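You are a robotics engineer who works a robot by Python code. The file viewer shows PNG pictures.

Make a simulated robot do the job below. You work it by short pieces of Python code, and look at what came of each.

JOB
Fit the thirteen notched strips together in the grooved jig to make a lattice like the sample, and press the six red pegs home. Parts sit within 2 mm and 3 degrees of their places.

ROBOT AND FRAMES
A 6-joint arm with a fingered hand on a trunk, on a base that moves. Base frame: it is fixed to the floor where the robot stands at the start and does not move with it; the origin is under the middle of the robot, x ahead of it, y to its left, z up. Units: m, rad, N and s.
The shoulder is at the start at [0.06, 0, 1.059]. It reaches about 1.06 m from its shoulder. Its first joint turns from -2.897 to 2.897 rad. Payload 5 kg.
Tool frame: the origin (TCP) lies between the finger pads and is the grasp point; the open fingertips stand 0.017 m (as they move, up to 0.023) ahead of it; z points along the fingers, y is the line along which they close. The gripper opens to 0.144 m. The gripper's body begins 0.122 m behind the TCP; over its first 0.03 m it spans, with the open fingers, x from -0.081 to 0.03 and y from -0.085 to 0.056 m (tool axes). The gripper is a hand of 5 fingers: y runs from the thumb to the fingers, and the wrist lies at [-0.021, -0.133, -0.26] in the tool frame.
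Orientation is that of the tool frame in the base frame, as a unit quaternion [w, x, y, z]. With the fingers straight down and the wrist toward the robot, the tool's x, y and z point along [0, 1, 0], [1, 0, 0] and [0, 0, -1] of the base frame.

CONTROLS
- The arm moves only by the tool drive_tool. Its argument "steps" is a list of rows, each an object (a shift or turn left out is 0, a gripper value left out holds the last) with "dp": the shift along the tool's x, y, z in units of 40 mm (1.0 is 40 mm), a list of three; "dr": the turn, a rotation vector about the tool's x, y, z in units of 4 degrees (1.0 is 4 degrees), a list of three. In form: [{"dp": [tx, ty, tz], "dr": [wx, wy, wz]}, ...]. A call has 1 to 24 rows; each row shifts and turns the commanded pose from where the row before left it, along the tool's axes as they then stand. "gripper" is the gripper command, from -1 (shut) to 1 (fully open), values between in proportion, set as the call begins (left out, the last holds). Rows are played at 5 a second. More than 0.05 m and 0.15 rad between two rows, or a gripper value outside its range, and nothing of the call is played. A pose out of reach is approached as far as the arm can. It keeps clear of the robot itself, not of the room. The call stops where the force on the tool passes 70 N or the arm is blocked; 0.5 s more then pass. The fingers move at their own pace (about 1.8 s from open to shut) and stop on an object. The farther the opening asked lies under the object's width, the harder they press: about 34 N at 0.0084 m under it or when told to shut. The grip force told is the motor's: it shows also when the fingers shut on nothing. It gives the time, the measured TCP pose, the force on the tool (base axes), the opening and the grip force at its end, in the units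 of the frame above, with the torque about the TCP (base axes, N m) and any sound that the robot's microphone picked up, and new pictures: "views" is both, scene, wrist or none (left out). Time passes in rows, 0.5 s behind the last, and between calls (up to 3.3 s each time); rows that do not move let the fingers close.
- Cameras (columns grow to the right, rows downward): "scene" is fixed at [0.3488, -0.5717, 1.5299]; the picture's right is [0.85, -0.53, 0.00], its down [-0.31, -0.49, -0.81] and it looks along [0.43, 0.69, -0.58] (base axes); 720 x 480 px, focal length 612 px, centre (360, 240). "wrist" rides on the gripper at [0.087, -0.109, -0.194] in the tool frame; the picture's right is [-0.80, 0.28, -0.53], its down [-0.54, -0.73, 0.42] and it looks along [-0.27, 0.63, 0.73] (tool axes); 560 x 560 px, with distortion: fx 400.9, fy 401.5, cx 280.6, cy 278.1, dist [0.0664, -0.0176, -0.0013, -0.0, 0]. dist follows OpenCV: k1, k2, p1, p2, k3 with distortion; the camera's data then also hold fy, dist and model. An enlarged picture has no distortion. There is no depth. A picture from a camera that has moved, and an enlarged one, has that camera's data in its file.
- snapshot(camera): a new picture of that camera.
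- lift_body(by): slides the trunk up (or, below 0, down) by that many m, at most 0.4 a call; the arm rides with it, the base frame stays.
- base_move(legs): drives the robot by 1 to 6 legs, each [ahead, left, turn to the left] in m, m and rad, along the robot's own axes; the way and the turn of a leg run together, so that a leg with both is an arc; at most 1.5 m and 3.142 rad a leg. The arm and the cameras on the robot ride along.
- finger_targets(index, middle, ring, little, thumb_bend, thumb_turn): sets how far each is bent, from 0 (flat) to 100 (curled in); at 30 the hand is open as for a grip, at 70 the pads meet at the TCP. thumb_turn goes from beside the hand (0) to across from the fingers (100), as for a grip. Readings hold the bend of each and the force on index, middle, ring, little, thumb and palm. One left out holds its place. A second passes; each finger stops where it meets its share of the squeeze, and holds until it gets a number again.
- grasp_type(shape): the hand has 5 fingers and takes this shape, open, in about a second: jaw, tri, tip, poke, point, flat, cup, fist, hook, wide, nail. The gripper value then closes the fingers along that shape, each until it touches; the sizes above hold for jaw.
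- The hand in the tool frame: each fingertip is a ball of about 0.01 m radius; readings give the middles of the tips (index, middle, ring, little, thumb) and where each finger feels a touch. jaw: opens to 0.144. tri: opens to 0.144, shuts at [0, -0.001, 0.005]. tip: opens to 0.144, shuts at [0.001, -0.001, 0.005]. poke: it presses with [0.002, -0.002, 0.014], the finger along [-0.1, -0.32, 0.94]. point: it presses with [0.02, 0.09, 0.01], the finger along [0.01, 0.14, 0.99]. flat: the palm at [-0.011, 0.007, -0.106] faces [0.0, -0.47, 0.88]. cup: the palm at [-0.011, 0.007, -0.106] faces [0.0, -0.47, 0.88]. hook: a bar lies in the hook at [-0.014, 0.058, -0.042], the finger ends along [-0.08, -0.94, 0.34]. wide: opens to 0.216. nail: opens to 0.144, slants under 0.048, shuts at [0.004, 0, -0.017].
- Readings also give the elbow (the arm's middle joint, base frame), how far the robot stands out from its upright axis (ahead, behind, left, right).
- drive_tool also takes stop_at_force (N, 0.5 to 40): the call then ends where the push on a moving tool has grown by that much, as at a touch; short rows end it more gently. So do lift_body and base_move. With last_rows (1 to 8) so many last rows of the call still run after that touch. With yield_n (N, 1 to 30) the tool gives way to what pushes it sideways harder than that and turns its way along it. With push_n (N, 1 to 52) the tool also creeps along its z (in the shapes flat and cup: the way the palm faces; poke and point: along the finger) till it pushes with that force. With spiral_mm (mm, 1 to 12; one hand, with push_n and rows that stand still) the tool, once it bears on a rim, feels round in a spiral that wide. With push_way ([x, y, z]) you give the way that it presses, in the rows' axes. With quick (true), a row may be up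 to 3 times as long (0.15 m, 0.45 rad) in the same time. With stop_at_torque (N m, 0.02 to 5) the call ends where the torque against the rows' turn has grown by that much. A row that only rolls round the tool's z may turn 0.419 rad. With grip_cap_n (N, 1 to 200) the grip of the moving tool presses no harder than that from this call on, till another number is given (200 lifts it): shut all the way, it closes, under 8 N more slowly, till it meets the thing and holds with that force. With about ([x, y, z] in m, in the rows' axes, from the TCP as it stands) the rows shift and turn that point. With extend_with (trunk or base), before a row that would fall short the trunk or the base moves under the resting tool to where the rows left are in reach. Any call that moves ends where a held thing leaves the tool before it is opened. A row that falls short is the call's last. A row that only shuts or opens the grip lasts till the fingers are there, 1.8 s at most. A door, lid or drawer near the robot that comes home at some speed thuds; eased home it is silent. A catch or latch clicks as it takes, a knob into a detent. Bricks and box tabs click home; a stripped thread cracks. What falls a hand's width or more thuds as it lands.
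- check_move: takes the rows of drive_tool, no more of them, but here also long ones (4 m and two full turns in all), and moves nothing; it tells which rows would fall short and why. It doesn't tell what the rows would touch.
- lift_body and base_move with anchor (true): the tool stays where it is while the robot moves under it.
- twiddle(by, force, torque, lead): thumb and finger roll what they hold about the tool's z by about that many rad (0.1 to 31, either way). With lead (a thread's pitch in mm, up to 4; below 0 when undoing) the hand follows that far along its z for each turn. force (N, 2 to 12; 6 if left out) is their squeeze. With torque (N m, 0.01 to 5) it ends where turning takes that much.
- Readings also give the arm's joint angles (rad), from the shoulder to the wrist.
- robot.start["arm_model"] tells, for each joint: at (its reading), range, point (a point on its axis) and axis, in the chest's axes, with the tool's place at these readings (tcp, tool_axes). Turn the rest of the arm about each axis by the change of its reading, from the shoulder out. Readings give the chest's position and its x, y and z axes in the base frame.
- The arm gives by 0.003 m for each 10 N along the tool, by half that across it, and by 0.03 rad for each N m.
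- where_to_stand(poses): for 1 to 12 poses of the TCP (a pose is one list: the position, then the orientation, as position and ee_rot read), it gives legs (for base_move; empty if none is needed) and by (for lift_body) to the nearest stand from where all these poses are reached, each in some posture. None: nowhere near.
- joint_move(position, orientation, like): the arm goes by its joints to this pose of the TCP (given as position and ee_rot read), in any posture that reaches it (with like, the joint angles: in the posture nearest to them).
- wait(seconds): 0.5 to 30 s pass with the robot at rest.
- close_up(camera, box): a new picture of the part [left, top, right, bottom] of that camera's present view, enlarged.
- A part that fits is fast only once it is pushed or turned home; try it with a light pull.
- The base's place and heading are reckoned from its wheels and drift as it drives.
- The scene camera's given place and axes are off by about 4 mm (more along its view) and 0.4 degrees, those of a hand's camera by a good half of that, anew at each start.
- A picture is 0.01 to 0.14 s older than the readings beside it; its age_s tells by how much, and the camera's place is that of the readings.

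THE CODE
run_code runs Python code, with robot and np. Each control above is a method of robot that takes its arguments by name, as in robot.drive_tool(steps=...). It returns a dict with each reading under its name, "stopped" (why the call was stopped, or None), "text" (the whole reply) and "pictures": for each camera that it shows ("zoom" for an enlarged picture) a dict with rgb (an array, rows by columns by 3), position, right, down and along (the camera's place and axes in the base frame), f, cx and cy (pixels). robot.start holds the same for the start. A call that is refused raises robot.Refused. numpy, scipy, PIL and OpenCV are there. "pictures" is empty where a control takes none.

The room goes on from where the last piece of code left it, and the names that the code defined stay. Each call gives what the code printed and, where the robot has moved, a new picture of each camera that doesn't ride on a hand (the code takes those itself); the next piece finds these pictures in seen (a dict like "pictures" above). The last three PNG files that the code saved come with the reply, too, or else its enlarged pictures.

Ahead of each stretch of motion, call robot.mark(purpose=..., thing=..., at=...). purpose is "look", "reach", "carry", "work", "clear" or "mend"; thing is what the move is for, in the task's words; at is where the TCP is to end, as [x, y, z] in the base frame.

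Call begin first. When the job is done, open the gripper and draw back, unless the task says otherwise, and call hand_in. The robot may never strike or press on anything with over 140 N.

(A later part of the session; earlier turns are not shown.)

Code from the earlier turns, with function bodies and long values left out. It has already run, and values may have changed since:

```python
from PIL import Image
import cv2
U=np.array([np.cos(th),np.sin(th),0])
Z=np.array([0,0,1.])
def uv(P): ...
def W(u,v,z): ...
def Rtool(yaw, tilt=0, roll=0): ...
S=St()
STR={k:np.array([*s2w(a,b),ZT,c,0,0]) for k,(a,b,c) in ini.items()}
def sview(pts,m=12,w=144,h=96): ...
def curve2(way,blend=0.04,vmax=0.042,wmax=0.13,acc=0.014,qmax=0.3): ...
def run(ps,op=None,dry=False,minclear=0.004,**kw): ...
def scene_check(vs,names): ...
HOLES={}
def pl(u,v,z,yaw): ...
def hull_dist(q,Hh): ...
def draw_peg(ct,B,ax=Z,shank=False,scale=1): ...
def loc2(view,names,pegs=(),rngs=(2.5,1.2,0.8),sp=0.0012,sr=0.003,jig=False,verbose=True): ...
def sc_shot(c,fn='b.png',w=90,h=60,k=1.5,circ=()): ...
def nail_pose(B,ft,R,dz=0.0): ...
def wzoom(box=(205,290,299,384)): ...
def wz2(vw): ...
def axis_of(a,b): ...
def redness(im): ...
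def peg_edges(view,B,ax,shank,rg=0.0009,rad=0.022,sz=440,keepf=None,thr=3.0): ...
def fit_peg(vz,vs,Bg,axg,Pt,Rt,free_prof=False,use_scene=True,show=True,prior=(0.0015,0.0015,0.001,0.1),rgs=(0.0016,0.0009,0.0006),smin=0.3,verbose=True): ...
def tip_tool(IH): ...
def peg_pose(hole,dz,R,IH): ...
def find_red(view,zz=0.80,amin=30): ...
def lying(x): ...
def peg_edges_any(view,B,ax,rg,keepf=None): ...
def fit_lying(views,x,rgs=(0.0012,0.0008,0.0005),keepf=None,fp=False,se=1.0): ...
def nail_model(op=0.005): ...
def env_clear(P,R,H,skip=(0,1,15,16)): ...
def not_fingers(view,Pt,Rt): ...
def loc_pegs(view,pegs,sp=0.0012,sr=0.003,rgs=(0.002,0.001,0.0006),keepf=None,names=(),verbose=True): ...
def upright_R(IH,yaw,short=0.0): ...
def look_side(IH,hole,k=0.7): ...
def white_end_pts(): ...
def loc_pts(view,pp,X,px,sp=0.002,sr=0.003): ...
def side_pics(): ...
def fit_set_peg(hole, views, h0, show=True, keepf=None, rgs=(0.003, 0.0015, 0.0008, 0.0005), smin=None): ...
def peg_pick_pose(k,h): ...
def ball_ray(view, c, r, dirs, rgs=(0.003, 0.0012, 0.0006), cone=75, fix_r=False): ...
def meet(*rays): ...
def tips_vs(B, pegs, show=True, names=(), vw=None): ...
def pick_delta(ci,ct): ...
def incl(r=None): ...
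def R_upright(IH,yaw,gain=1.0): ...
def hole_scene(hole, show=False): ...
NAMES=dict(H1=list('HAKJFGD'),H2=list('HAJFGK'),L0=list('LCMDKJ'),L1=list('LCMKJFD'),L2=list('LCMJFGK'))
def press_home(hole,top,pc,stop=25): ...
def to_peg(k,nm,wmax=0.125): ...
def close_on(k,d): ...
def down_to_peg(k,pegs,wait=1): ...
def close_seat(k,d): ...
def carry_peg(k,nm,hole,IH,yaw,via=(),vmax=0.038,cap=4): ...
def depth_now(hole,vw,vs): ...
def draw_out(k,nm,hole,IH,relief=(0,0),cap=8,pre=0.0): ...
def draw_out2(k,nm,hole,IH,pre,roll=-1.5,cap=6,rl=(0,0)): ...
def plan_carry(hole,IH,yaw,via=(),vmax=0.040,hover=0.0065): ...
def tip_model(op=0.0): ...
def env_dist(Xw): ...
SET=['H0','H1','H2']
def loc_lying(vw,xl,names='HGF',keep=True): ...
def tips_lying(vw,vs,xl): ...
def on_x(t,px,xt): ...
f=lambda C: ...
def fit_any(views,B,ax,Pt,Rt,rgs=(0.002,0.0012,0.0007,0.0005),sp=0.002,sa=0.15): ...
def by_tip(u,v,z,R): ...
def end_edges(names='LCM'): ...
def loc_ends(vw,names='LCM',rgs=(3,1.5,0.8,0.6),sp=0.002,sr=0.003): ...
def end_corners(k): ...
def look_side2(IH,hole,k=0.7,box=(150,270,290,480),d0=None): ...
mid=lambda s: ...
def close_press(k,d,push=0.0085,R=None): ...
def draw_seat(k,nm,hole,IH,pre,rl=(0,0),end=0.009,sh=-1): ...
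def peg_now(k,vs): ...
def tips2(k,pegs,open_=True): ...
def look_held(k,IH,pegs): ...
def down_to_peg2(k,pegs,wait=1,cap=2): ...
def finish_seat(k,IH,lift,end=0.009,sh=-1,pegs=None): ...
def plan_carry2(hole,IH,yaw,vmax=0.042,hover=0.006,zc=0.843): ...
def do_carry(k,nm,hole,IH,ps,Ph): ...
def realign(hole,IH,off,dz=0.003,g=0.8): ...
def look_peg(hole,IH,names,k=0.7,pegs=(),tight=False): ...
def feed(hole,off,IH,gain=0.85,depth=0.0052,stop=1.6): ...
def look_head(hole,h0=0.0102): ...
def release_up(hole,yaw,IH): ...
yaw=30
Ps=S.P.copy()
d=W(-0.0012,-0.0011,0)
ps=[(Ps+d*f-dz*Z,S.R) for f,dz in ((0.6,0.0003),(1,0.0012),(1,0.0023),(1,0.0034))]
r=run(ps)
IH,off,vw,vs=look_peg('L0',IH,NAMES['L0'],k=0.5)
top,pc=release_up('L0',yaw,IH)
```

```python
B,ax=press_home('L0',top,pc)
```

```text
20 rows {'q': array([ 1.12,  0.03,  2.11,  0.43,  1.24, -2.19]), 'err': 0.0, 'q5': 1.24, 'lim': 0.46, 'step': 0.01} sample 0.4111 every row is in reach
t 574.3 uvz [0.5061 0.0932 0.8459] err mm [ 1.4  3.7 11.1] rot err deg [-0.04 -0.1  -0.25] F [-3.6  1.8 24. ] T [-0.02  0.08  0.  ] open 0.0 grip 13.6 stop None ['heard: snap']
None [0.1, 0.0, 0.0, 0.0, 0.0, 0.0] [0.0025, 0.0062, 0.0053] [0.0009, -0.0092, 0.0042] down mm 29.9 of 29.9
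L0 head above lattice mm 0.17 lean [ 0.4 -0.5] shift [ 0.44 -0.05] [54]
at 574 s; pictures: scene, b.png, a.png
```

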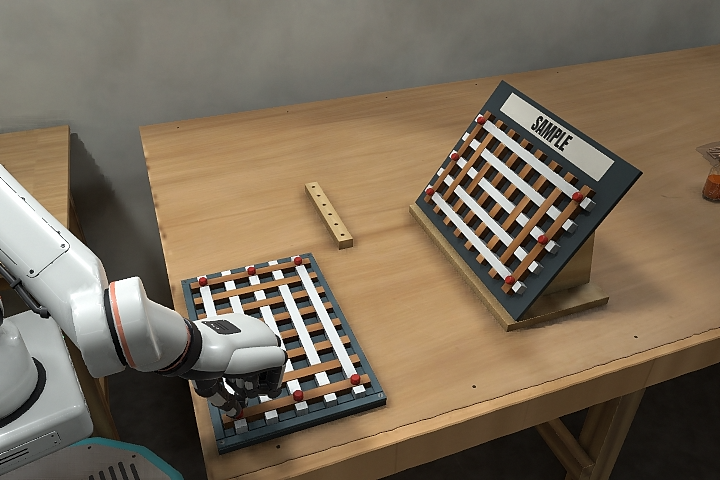

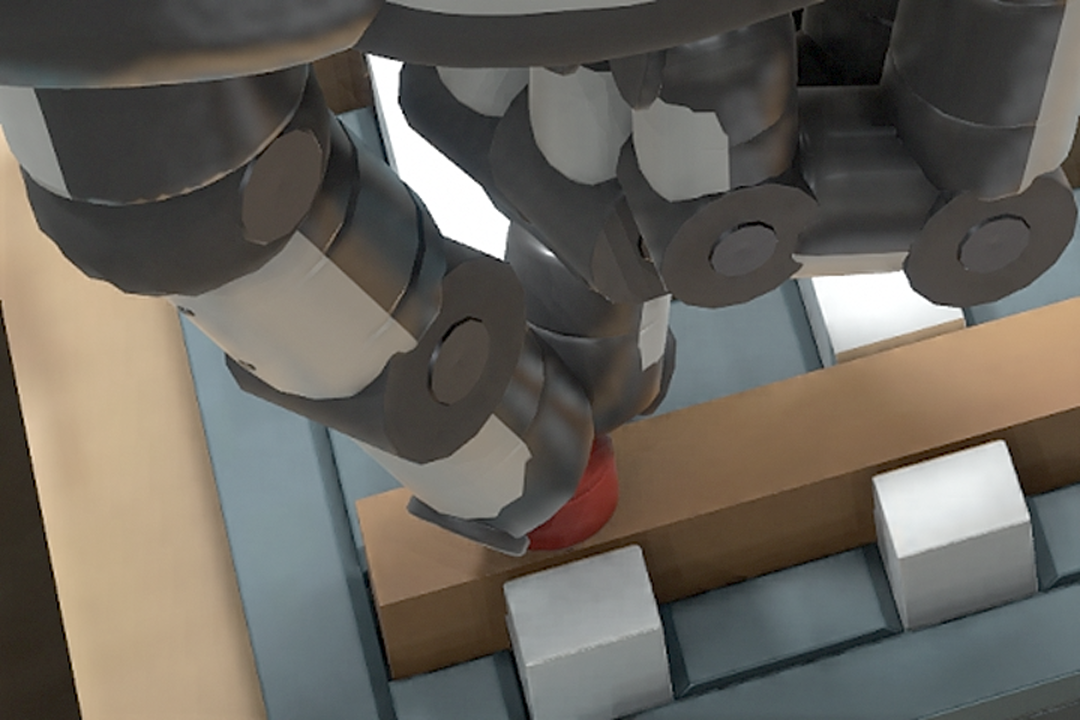

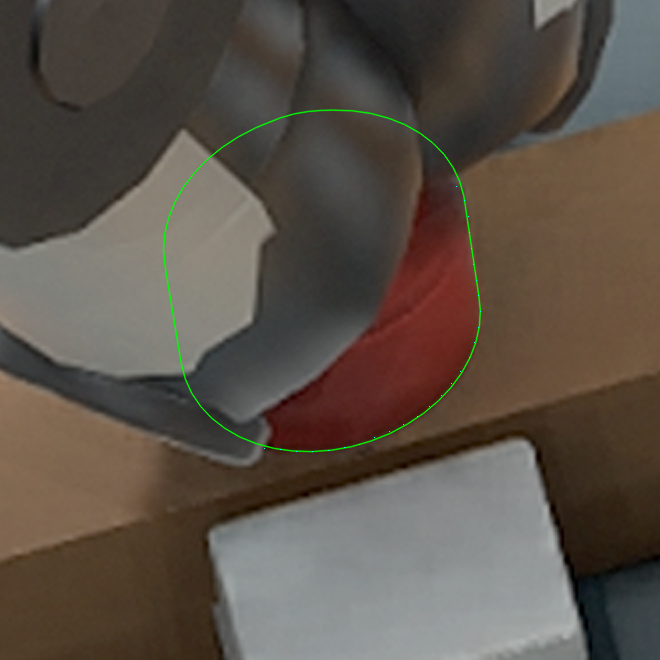

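```python
SET.append('L0')
Pe=W(0.55,0.33,1.03); Re=Rtool(5)
robot.mark(purpose='clear',thing='the finished lattice',at=[float(c) for c in Pe])
ps=curve2([(S.P+0.07*Z,S.R),(Pe,Re)],0.04,0.04,0.12,0.012,0.3)
print([tuple((uv(P)*1000).round().astype(int).tolist()) for P,R in ps]); run(ps,dry=True)
r=run(ps[:3]); r=run(ps[3:],op=0.144,grip_cap_n=200); print(r['text'])
```

```text
[(505, 89, 843), (505, 89, 862), (505, 93, 892), (510, 117, 919), (516, 149, 936), (522, 182, 953), (528, 215, 970), (534, 247, 987), (541, 280, 1004), (546, 306, 1018), (549, 323, 1026), (550, 330, 1030)]
12 rows {'q': array([ 0.34, -0.49,  2.08, -0.12,  1.08, -0.58]), 'err': 0.0, 'q5': 1.08, 'lim': 0.42, 'step': 0.25} sample 0.4124 would fall short: row 8, 9, 10, 11, 12 (row 8: the arm would meet the robot's body; short by 0.006 m and 0.017 rad; another posture of the arm reaches the last pose; with extend_with the robot looks for a place from which the rows are in reach)
3 rows {'q': array([ 1.11, -0.04,  2.03,  0.34,  1.36, -2.12]), 'err': 0.0, 'q5': 1.25, 'lim': 0.46, 'step': 0.06} sample 0.4124 every row is in reach
t 575.3 uvz [0.506  0.0964 0.8908] err mm [ 0.7  3.5 -0.8] rot err deg [-0.24 -0.01  0.2 ] F [ 0.1 -0.6 -0.4] T [ 0.09  0.01 -0.01] open 0.0 grip 13.9 stop None []
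9 rows {'q': array([ 0.34, -0.49,  2.08, -0.13,  1.08, -0.57]), 'err': 0.0, 'q5': 1.08, 'lim': 0.42, 'step': 0.25} sample 0.4199 would fall short: row 5, 6, 7, 8, 9 (row 5: the arm would meet the robot's body; short by 0.009 m and 0.017 rad; another posture of the arm reaches the last pose; with extend_with the robot looks for a place from which the rows are in reach)
Traceback (most recent call last):
  File "code300", line 6, in <module>
    r=run(ps[:3]); r=run(ps[3:],op=0.144,grip_cap_n=200); print(r['text'])
                     ~~~^^^^^^^^^^^^^^^^^^^^^^^^^^^^^^^^
  File "code59", line 23, in run
    assert c.startswith('every row') and s['lim']>0 and cl[0]>minclear and len(ps)<=24
           ^^^^^^^^^^^^^^^^^^^^^^^^^^^^^^^^^^^^^^^^^^^^^^^^^^^^^^^^^^^^^^^^^^^^^^^^^^^
AssertionError
at 575 s; pictures: scene
```

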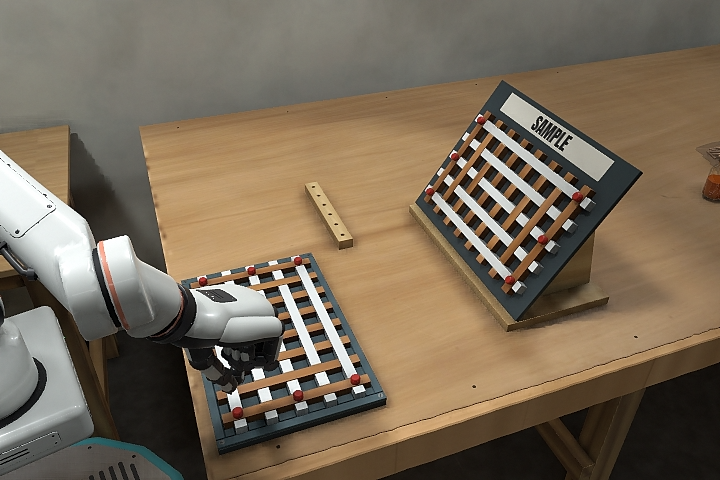

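```python
for e,y in (((0.63,0.30,1.00),10),((0.66,0.30,1.00),10),((0.62,0.22,1.02),15),((0.64,0.26,1.03),10)):
    Pe=W(*e); Re=Rtool(y)
    ps=curve2([(S.P+0.03*Z+0.01*U,S.R),(Pe,Re)],0.04,0.04,0.12,0.012,0.3); print(e,y); run(ps,dry=True)
```

```text
(0.63, 0.3, 1.0) 10
10 rows {'q': array([ 0.42, -0.23,  1.95,  0.05,  0.98, -0.79]), 'err': 0.0, 'q5': 0.98, 'lim': 0.52, 'step': 0.22} sample 0.35 every row is in reach
(0.66, 0.3, 1.0) 10
11 rows {'q': array([ 0.4 , -0.15,  1.88,  0.05,  0.97, -0.77]), 'err': 0.0, 'q5': 0.97, 'lim': 0.52, 'step': 0.2} sample 0.3243 every row is in reach
(0.62, 0.22, 1.02) 15
9 rows {'q': array([ 0.65, -0.17,  1.84,  0.16,  1.18, -1.2 ]), 'err': 0.0, 'q5': 1.18, 'lim': 0.52, 'step': 0.17} sample 0.3601 every row is in reach
(0.64, 0.26, 1.03) 10
10 rows {'q': array([ 0.51, -0.18,  1.83,  0.06,  1.1 , -0.91]), 'err': 0.0, 'q5': 1.1, 'lim': 0.52, 'step': 0.2} sample 0.355 every row is in reach
at 575 s; pictures: scene
```

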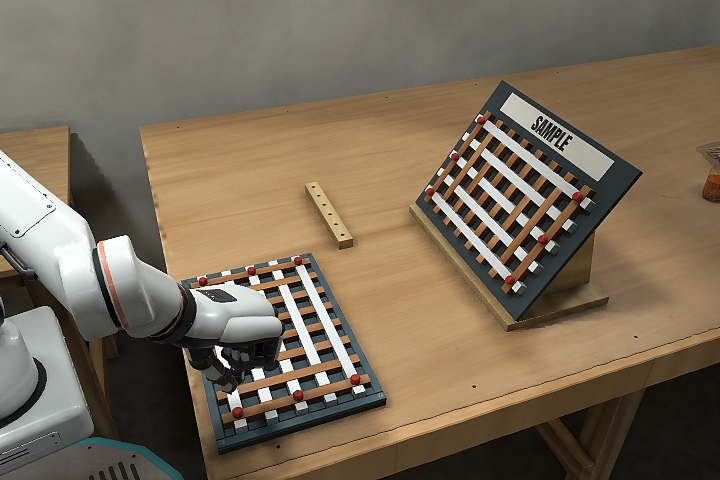

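```python
Pe=W(0.64,0.26,1.03); Re=Rtool(10)
robot.mark(purpose='clear',thing='the finished lattice',at=[float(c) for c in Pe])
ps=curve2([(S.P+0.03*Z+0.01*U,S.R),(Pe,Re)],0.04,0.04,0.12,0.012,0.3)
r=run(ps,op=0.144); print(r['opening'],r['finger forces'])
a=robot.close_up(camera='scene',box=[150,235,420,465])['pictures']['zoom']['rgb']; Image.fromarray(a).save('a.png')
b=robot.close_up(camera='scene',box=[395,70,655,340])['pictures']['zoom']['rgb']; Image.fromarray(b).save('b.png')
c=robot.snapshot(camera='wrist')['pictures']['wrist']['rgb']; Image.fromarray(c).save('c.png')
print(a.shape,b.shape)
```

```text
10 rows {'q': array([ 0.51, -0.18,  1.83,  0.06,  1.1 , -0.91]), 'err': 0.0, 'q5': 1.1, 'lim': 0.52, 'step': 0.2} sample 0.355 every row is in reach
t 577.8 uvz [0.6404 0.2618 1.0292] err mm [ 0.4  1.8 -0.8] rot err deg [ 0.04  0.25 -0.28] F [-0.1 -0.1 -0.1] T [-0.02 -0.   -0.02] open 0.1348 grip 0.1 stop None []
0.1348 [0.1, 0.1, 0.0, 0.0, 0.0, 0.0]
(480, 720, 3) (480, 720, 3)
at 581 s; pictures: scene, a.png, b.png, c.png
```

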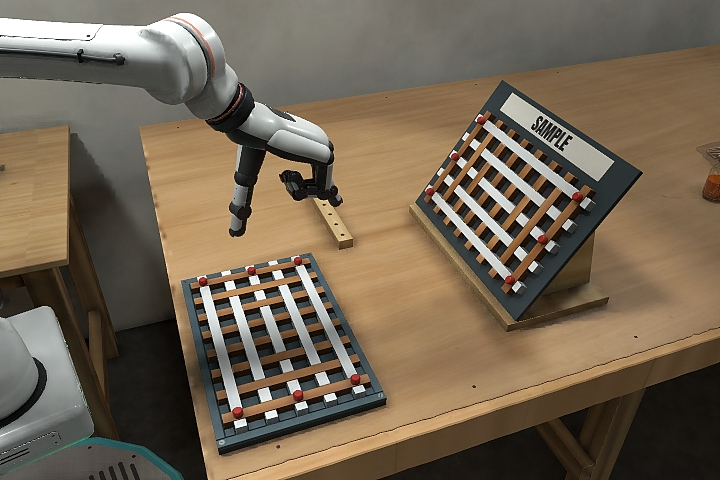

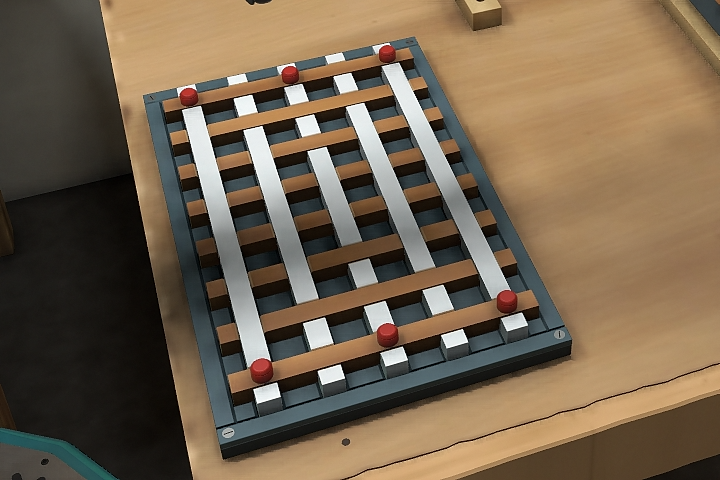

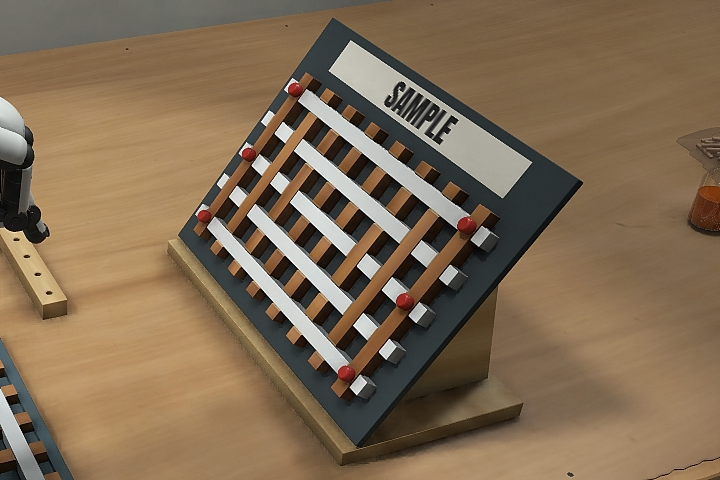

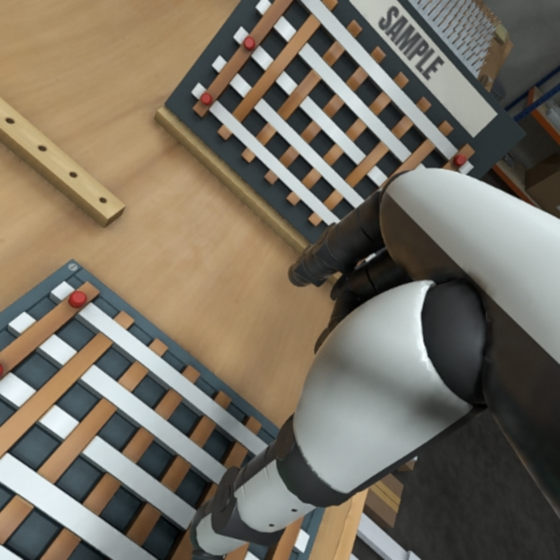

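```python
vsA=sview([W(0.468,0.056,0.80),W(0.718,0.056,0.80),W(0.468,0.433,0.83),W(0.718,0.433,0.83)])
print(list(STR.keys()))
scene_check(vsA,[k for k in STR if len(k)==1])
ims=[]
for h in ['H0','H1','H2','L0','L1','L2']:
    v=sc_shot(W(*HOLES[h])+0.005*Z); fit_set_peg(h,[v],0.0005,rgs=(0.002,0.001,0.0005)); ims.append(cv2.resize(np.array(Image.open('a.png')),(400,400)))
Image.fromarray(np.vstack([np.hstack(ims[:3]),np.hstack(ims[3:])])).save('a.png')
# rectify both lattices by their corner pegs
def rect(box,pts):
    p=robot.close_up(camera='scene',box=box)['pictures']['zoom']; im=p['rgb']
    H=cv2.getPerspectiveTransform(np.float32(pts),np.float32([[80,80],[696,80],[696,432],[80,432]]))
    return cv2.warpPerspective(im,H,(776,512),flags=cv2.INTER_CUBIC)
ra=rect([150,235,420,465],[(387,57),(507,304),(262,374),(189,100)])
rb=rect([395,70,655,340],[(298,91),(469,227),(349,376),(207,218)])
Image.fromarray(np.vstack([ra,rb])).save('b.png')
```

```text
['A', 'B', 'C', 'D', 'E', 'F', 'G', 'H', 'I', 'J', 'K', 'M', 'L']
A if flush, off its groove by mm [0.03 0.22] yaw -0.15
B if flush, off its groove by mm [0.13 0.01] yaw -0.19
C if flush, off its groove by mm [ 0.2  -0.17] yaw -0.15
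D if flush, off its groove by mm [0.16 0.25] yaw 0.00
E if flush, off its groove by mm [0.15 0.1 ] yaw -0.19
F if flush, off its groove by mm [0.23 0.04] yaw -0.02
G if flush, off its groove by mm [ 0.46 -0.43] yaw 0.04
H if flush, off its groove by mm [0.42 0.59] yaw -0.21
I if flush, off its groove by mm [0.03 0.18] yaw -0.20
J if flush, off its groove by mm [ 0.3 -0.1] yaw 0.00
K if flush, off its groove by mm [0.08 0.03] yaw -0.02
M if flush, off its groove by mm [ 0.13 -0.09] yaw -0.19
L if flush, off its groove by mm [ 0.27 -0.11] yaw -0.17
H0 head above lattice mm 0.36 lean [0.5 2.2] shift [-0.04 -0.01] [130]
H1 head above lattice mm 0.12 lean [0.9 0.9] shift [ 0.45 -0.08] [129]
H2 head above lattice mm -0.00 lean [1.1 0.8] shift [ 0.6  -0.18] [128]
L0 head above lattice mm 0.51 lean [ 0.1 -0.8] shift [ 0.38 -0.07] [132]
L1 head above lattice mm 0.51 lean [-0.4 -0.8] shift [ 0.4  -0.13] [131]
L2 head above lattice mm 0.32 lean [ 0.3 -0.9] shift [ 0.57 -0.28] [130]
at 602 s; pictures: a.png, b.png
```

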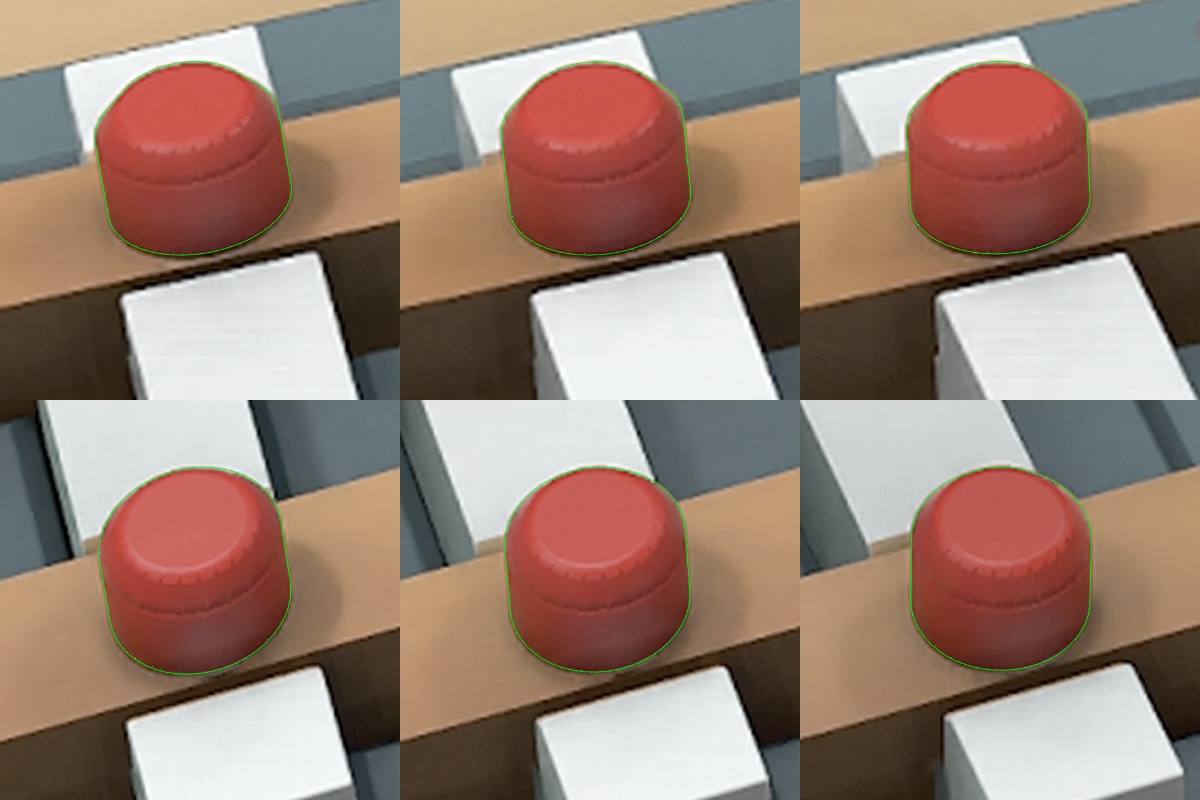

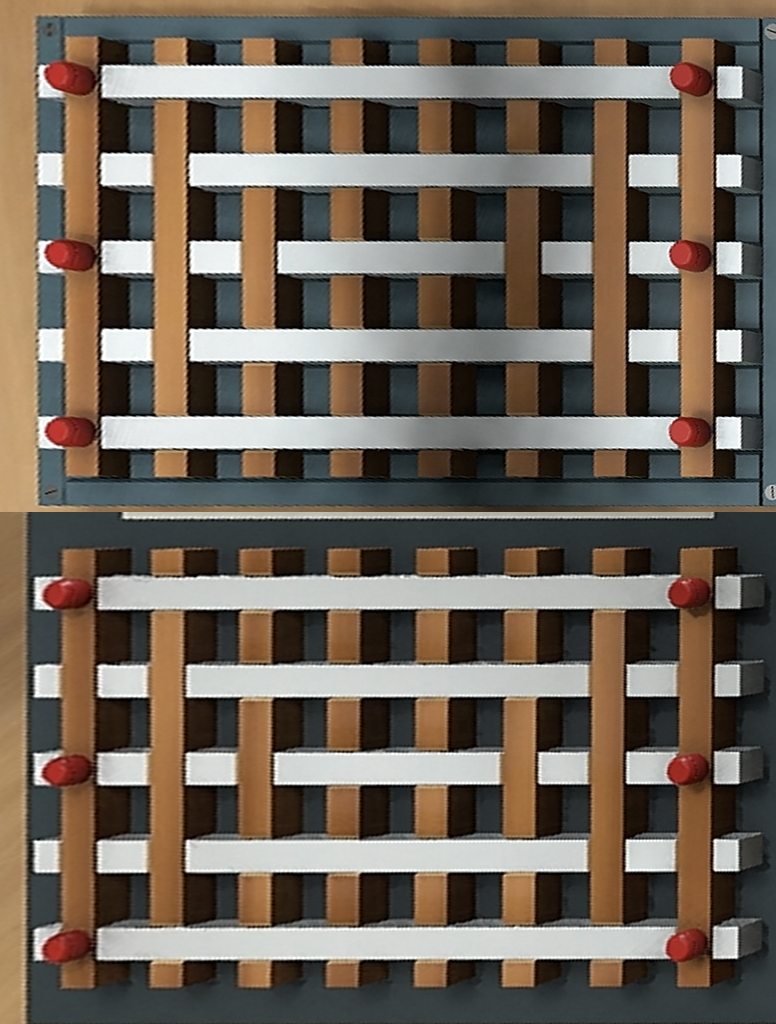

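```python
s0=robot.start['pictures']['scene']['rgb']; s1=robot.snapshot(camera='scene')['pictures']['scene']['rgb']
d=np.abs(cv2.GaussianBlur(s0,(3,3),0).astype(int)-cv2.GaussianBlur(s1,(3,3),0).astype(int)).max(2)
Image.fromarray(np.vstack([np.hstack([s0,s1]),np.hstack([np.repeat(np.clip(d*4,0,255).astype(np.uint8)[...,None],3,2),((s0.astype(int)+s1)//2).astype(np.uint8)])])).save('a.png')
```

```text
at 604 s; pictures: a.png
```

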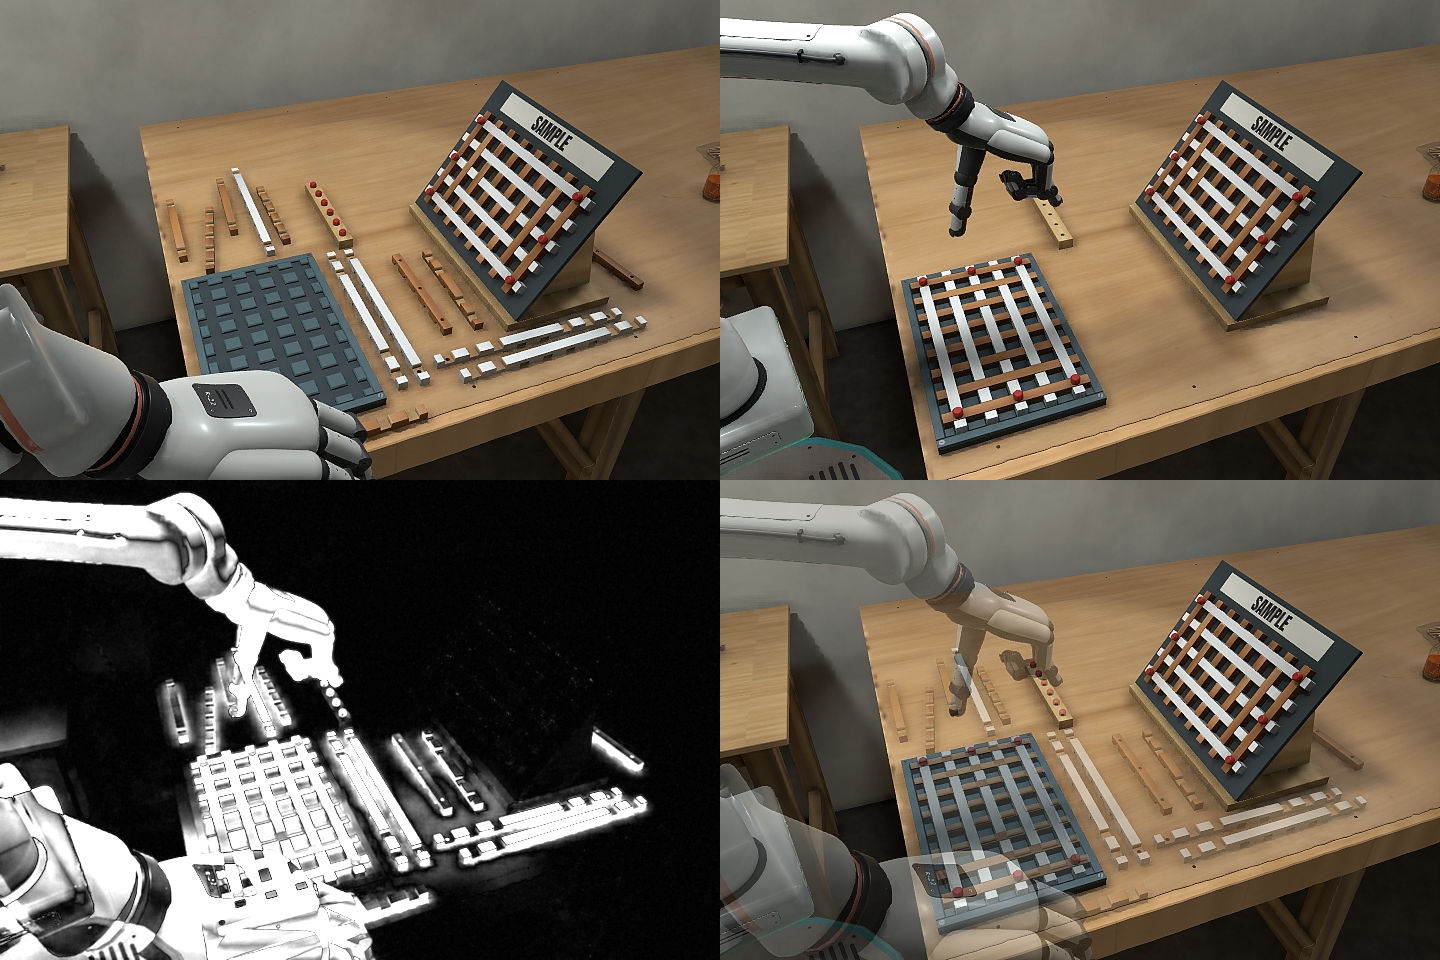

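Request:
hand_in()

```text
Handed in.
```

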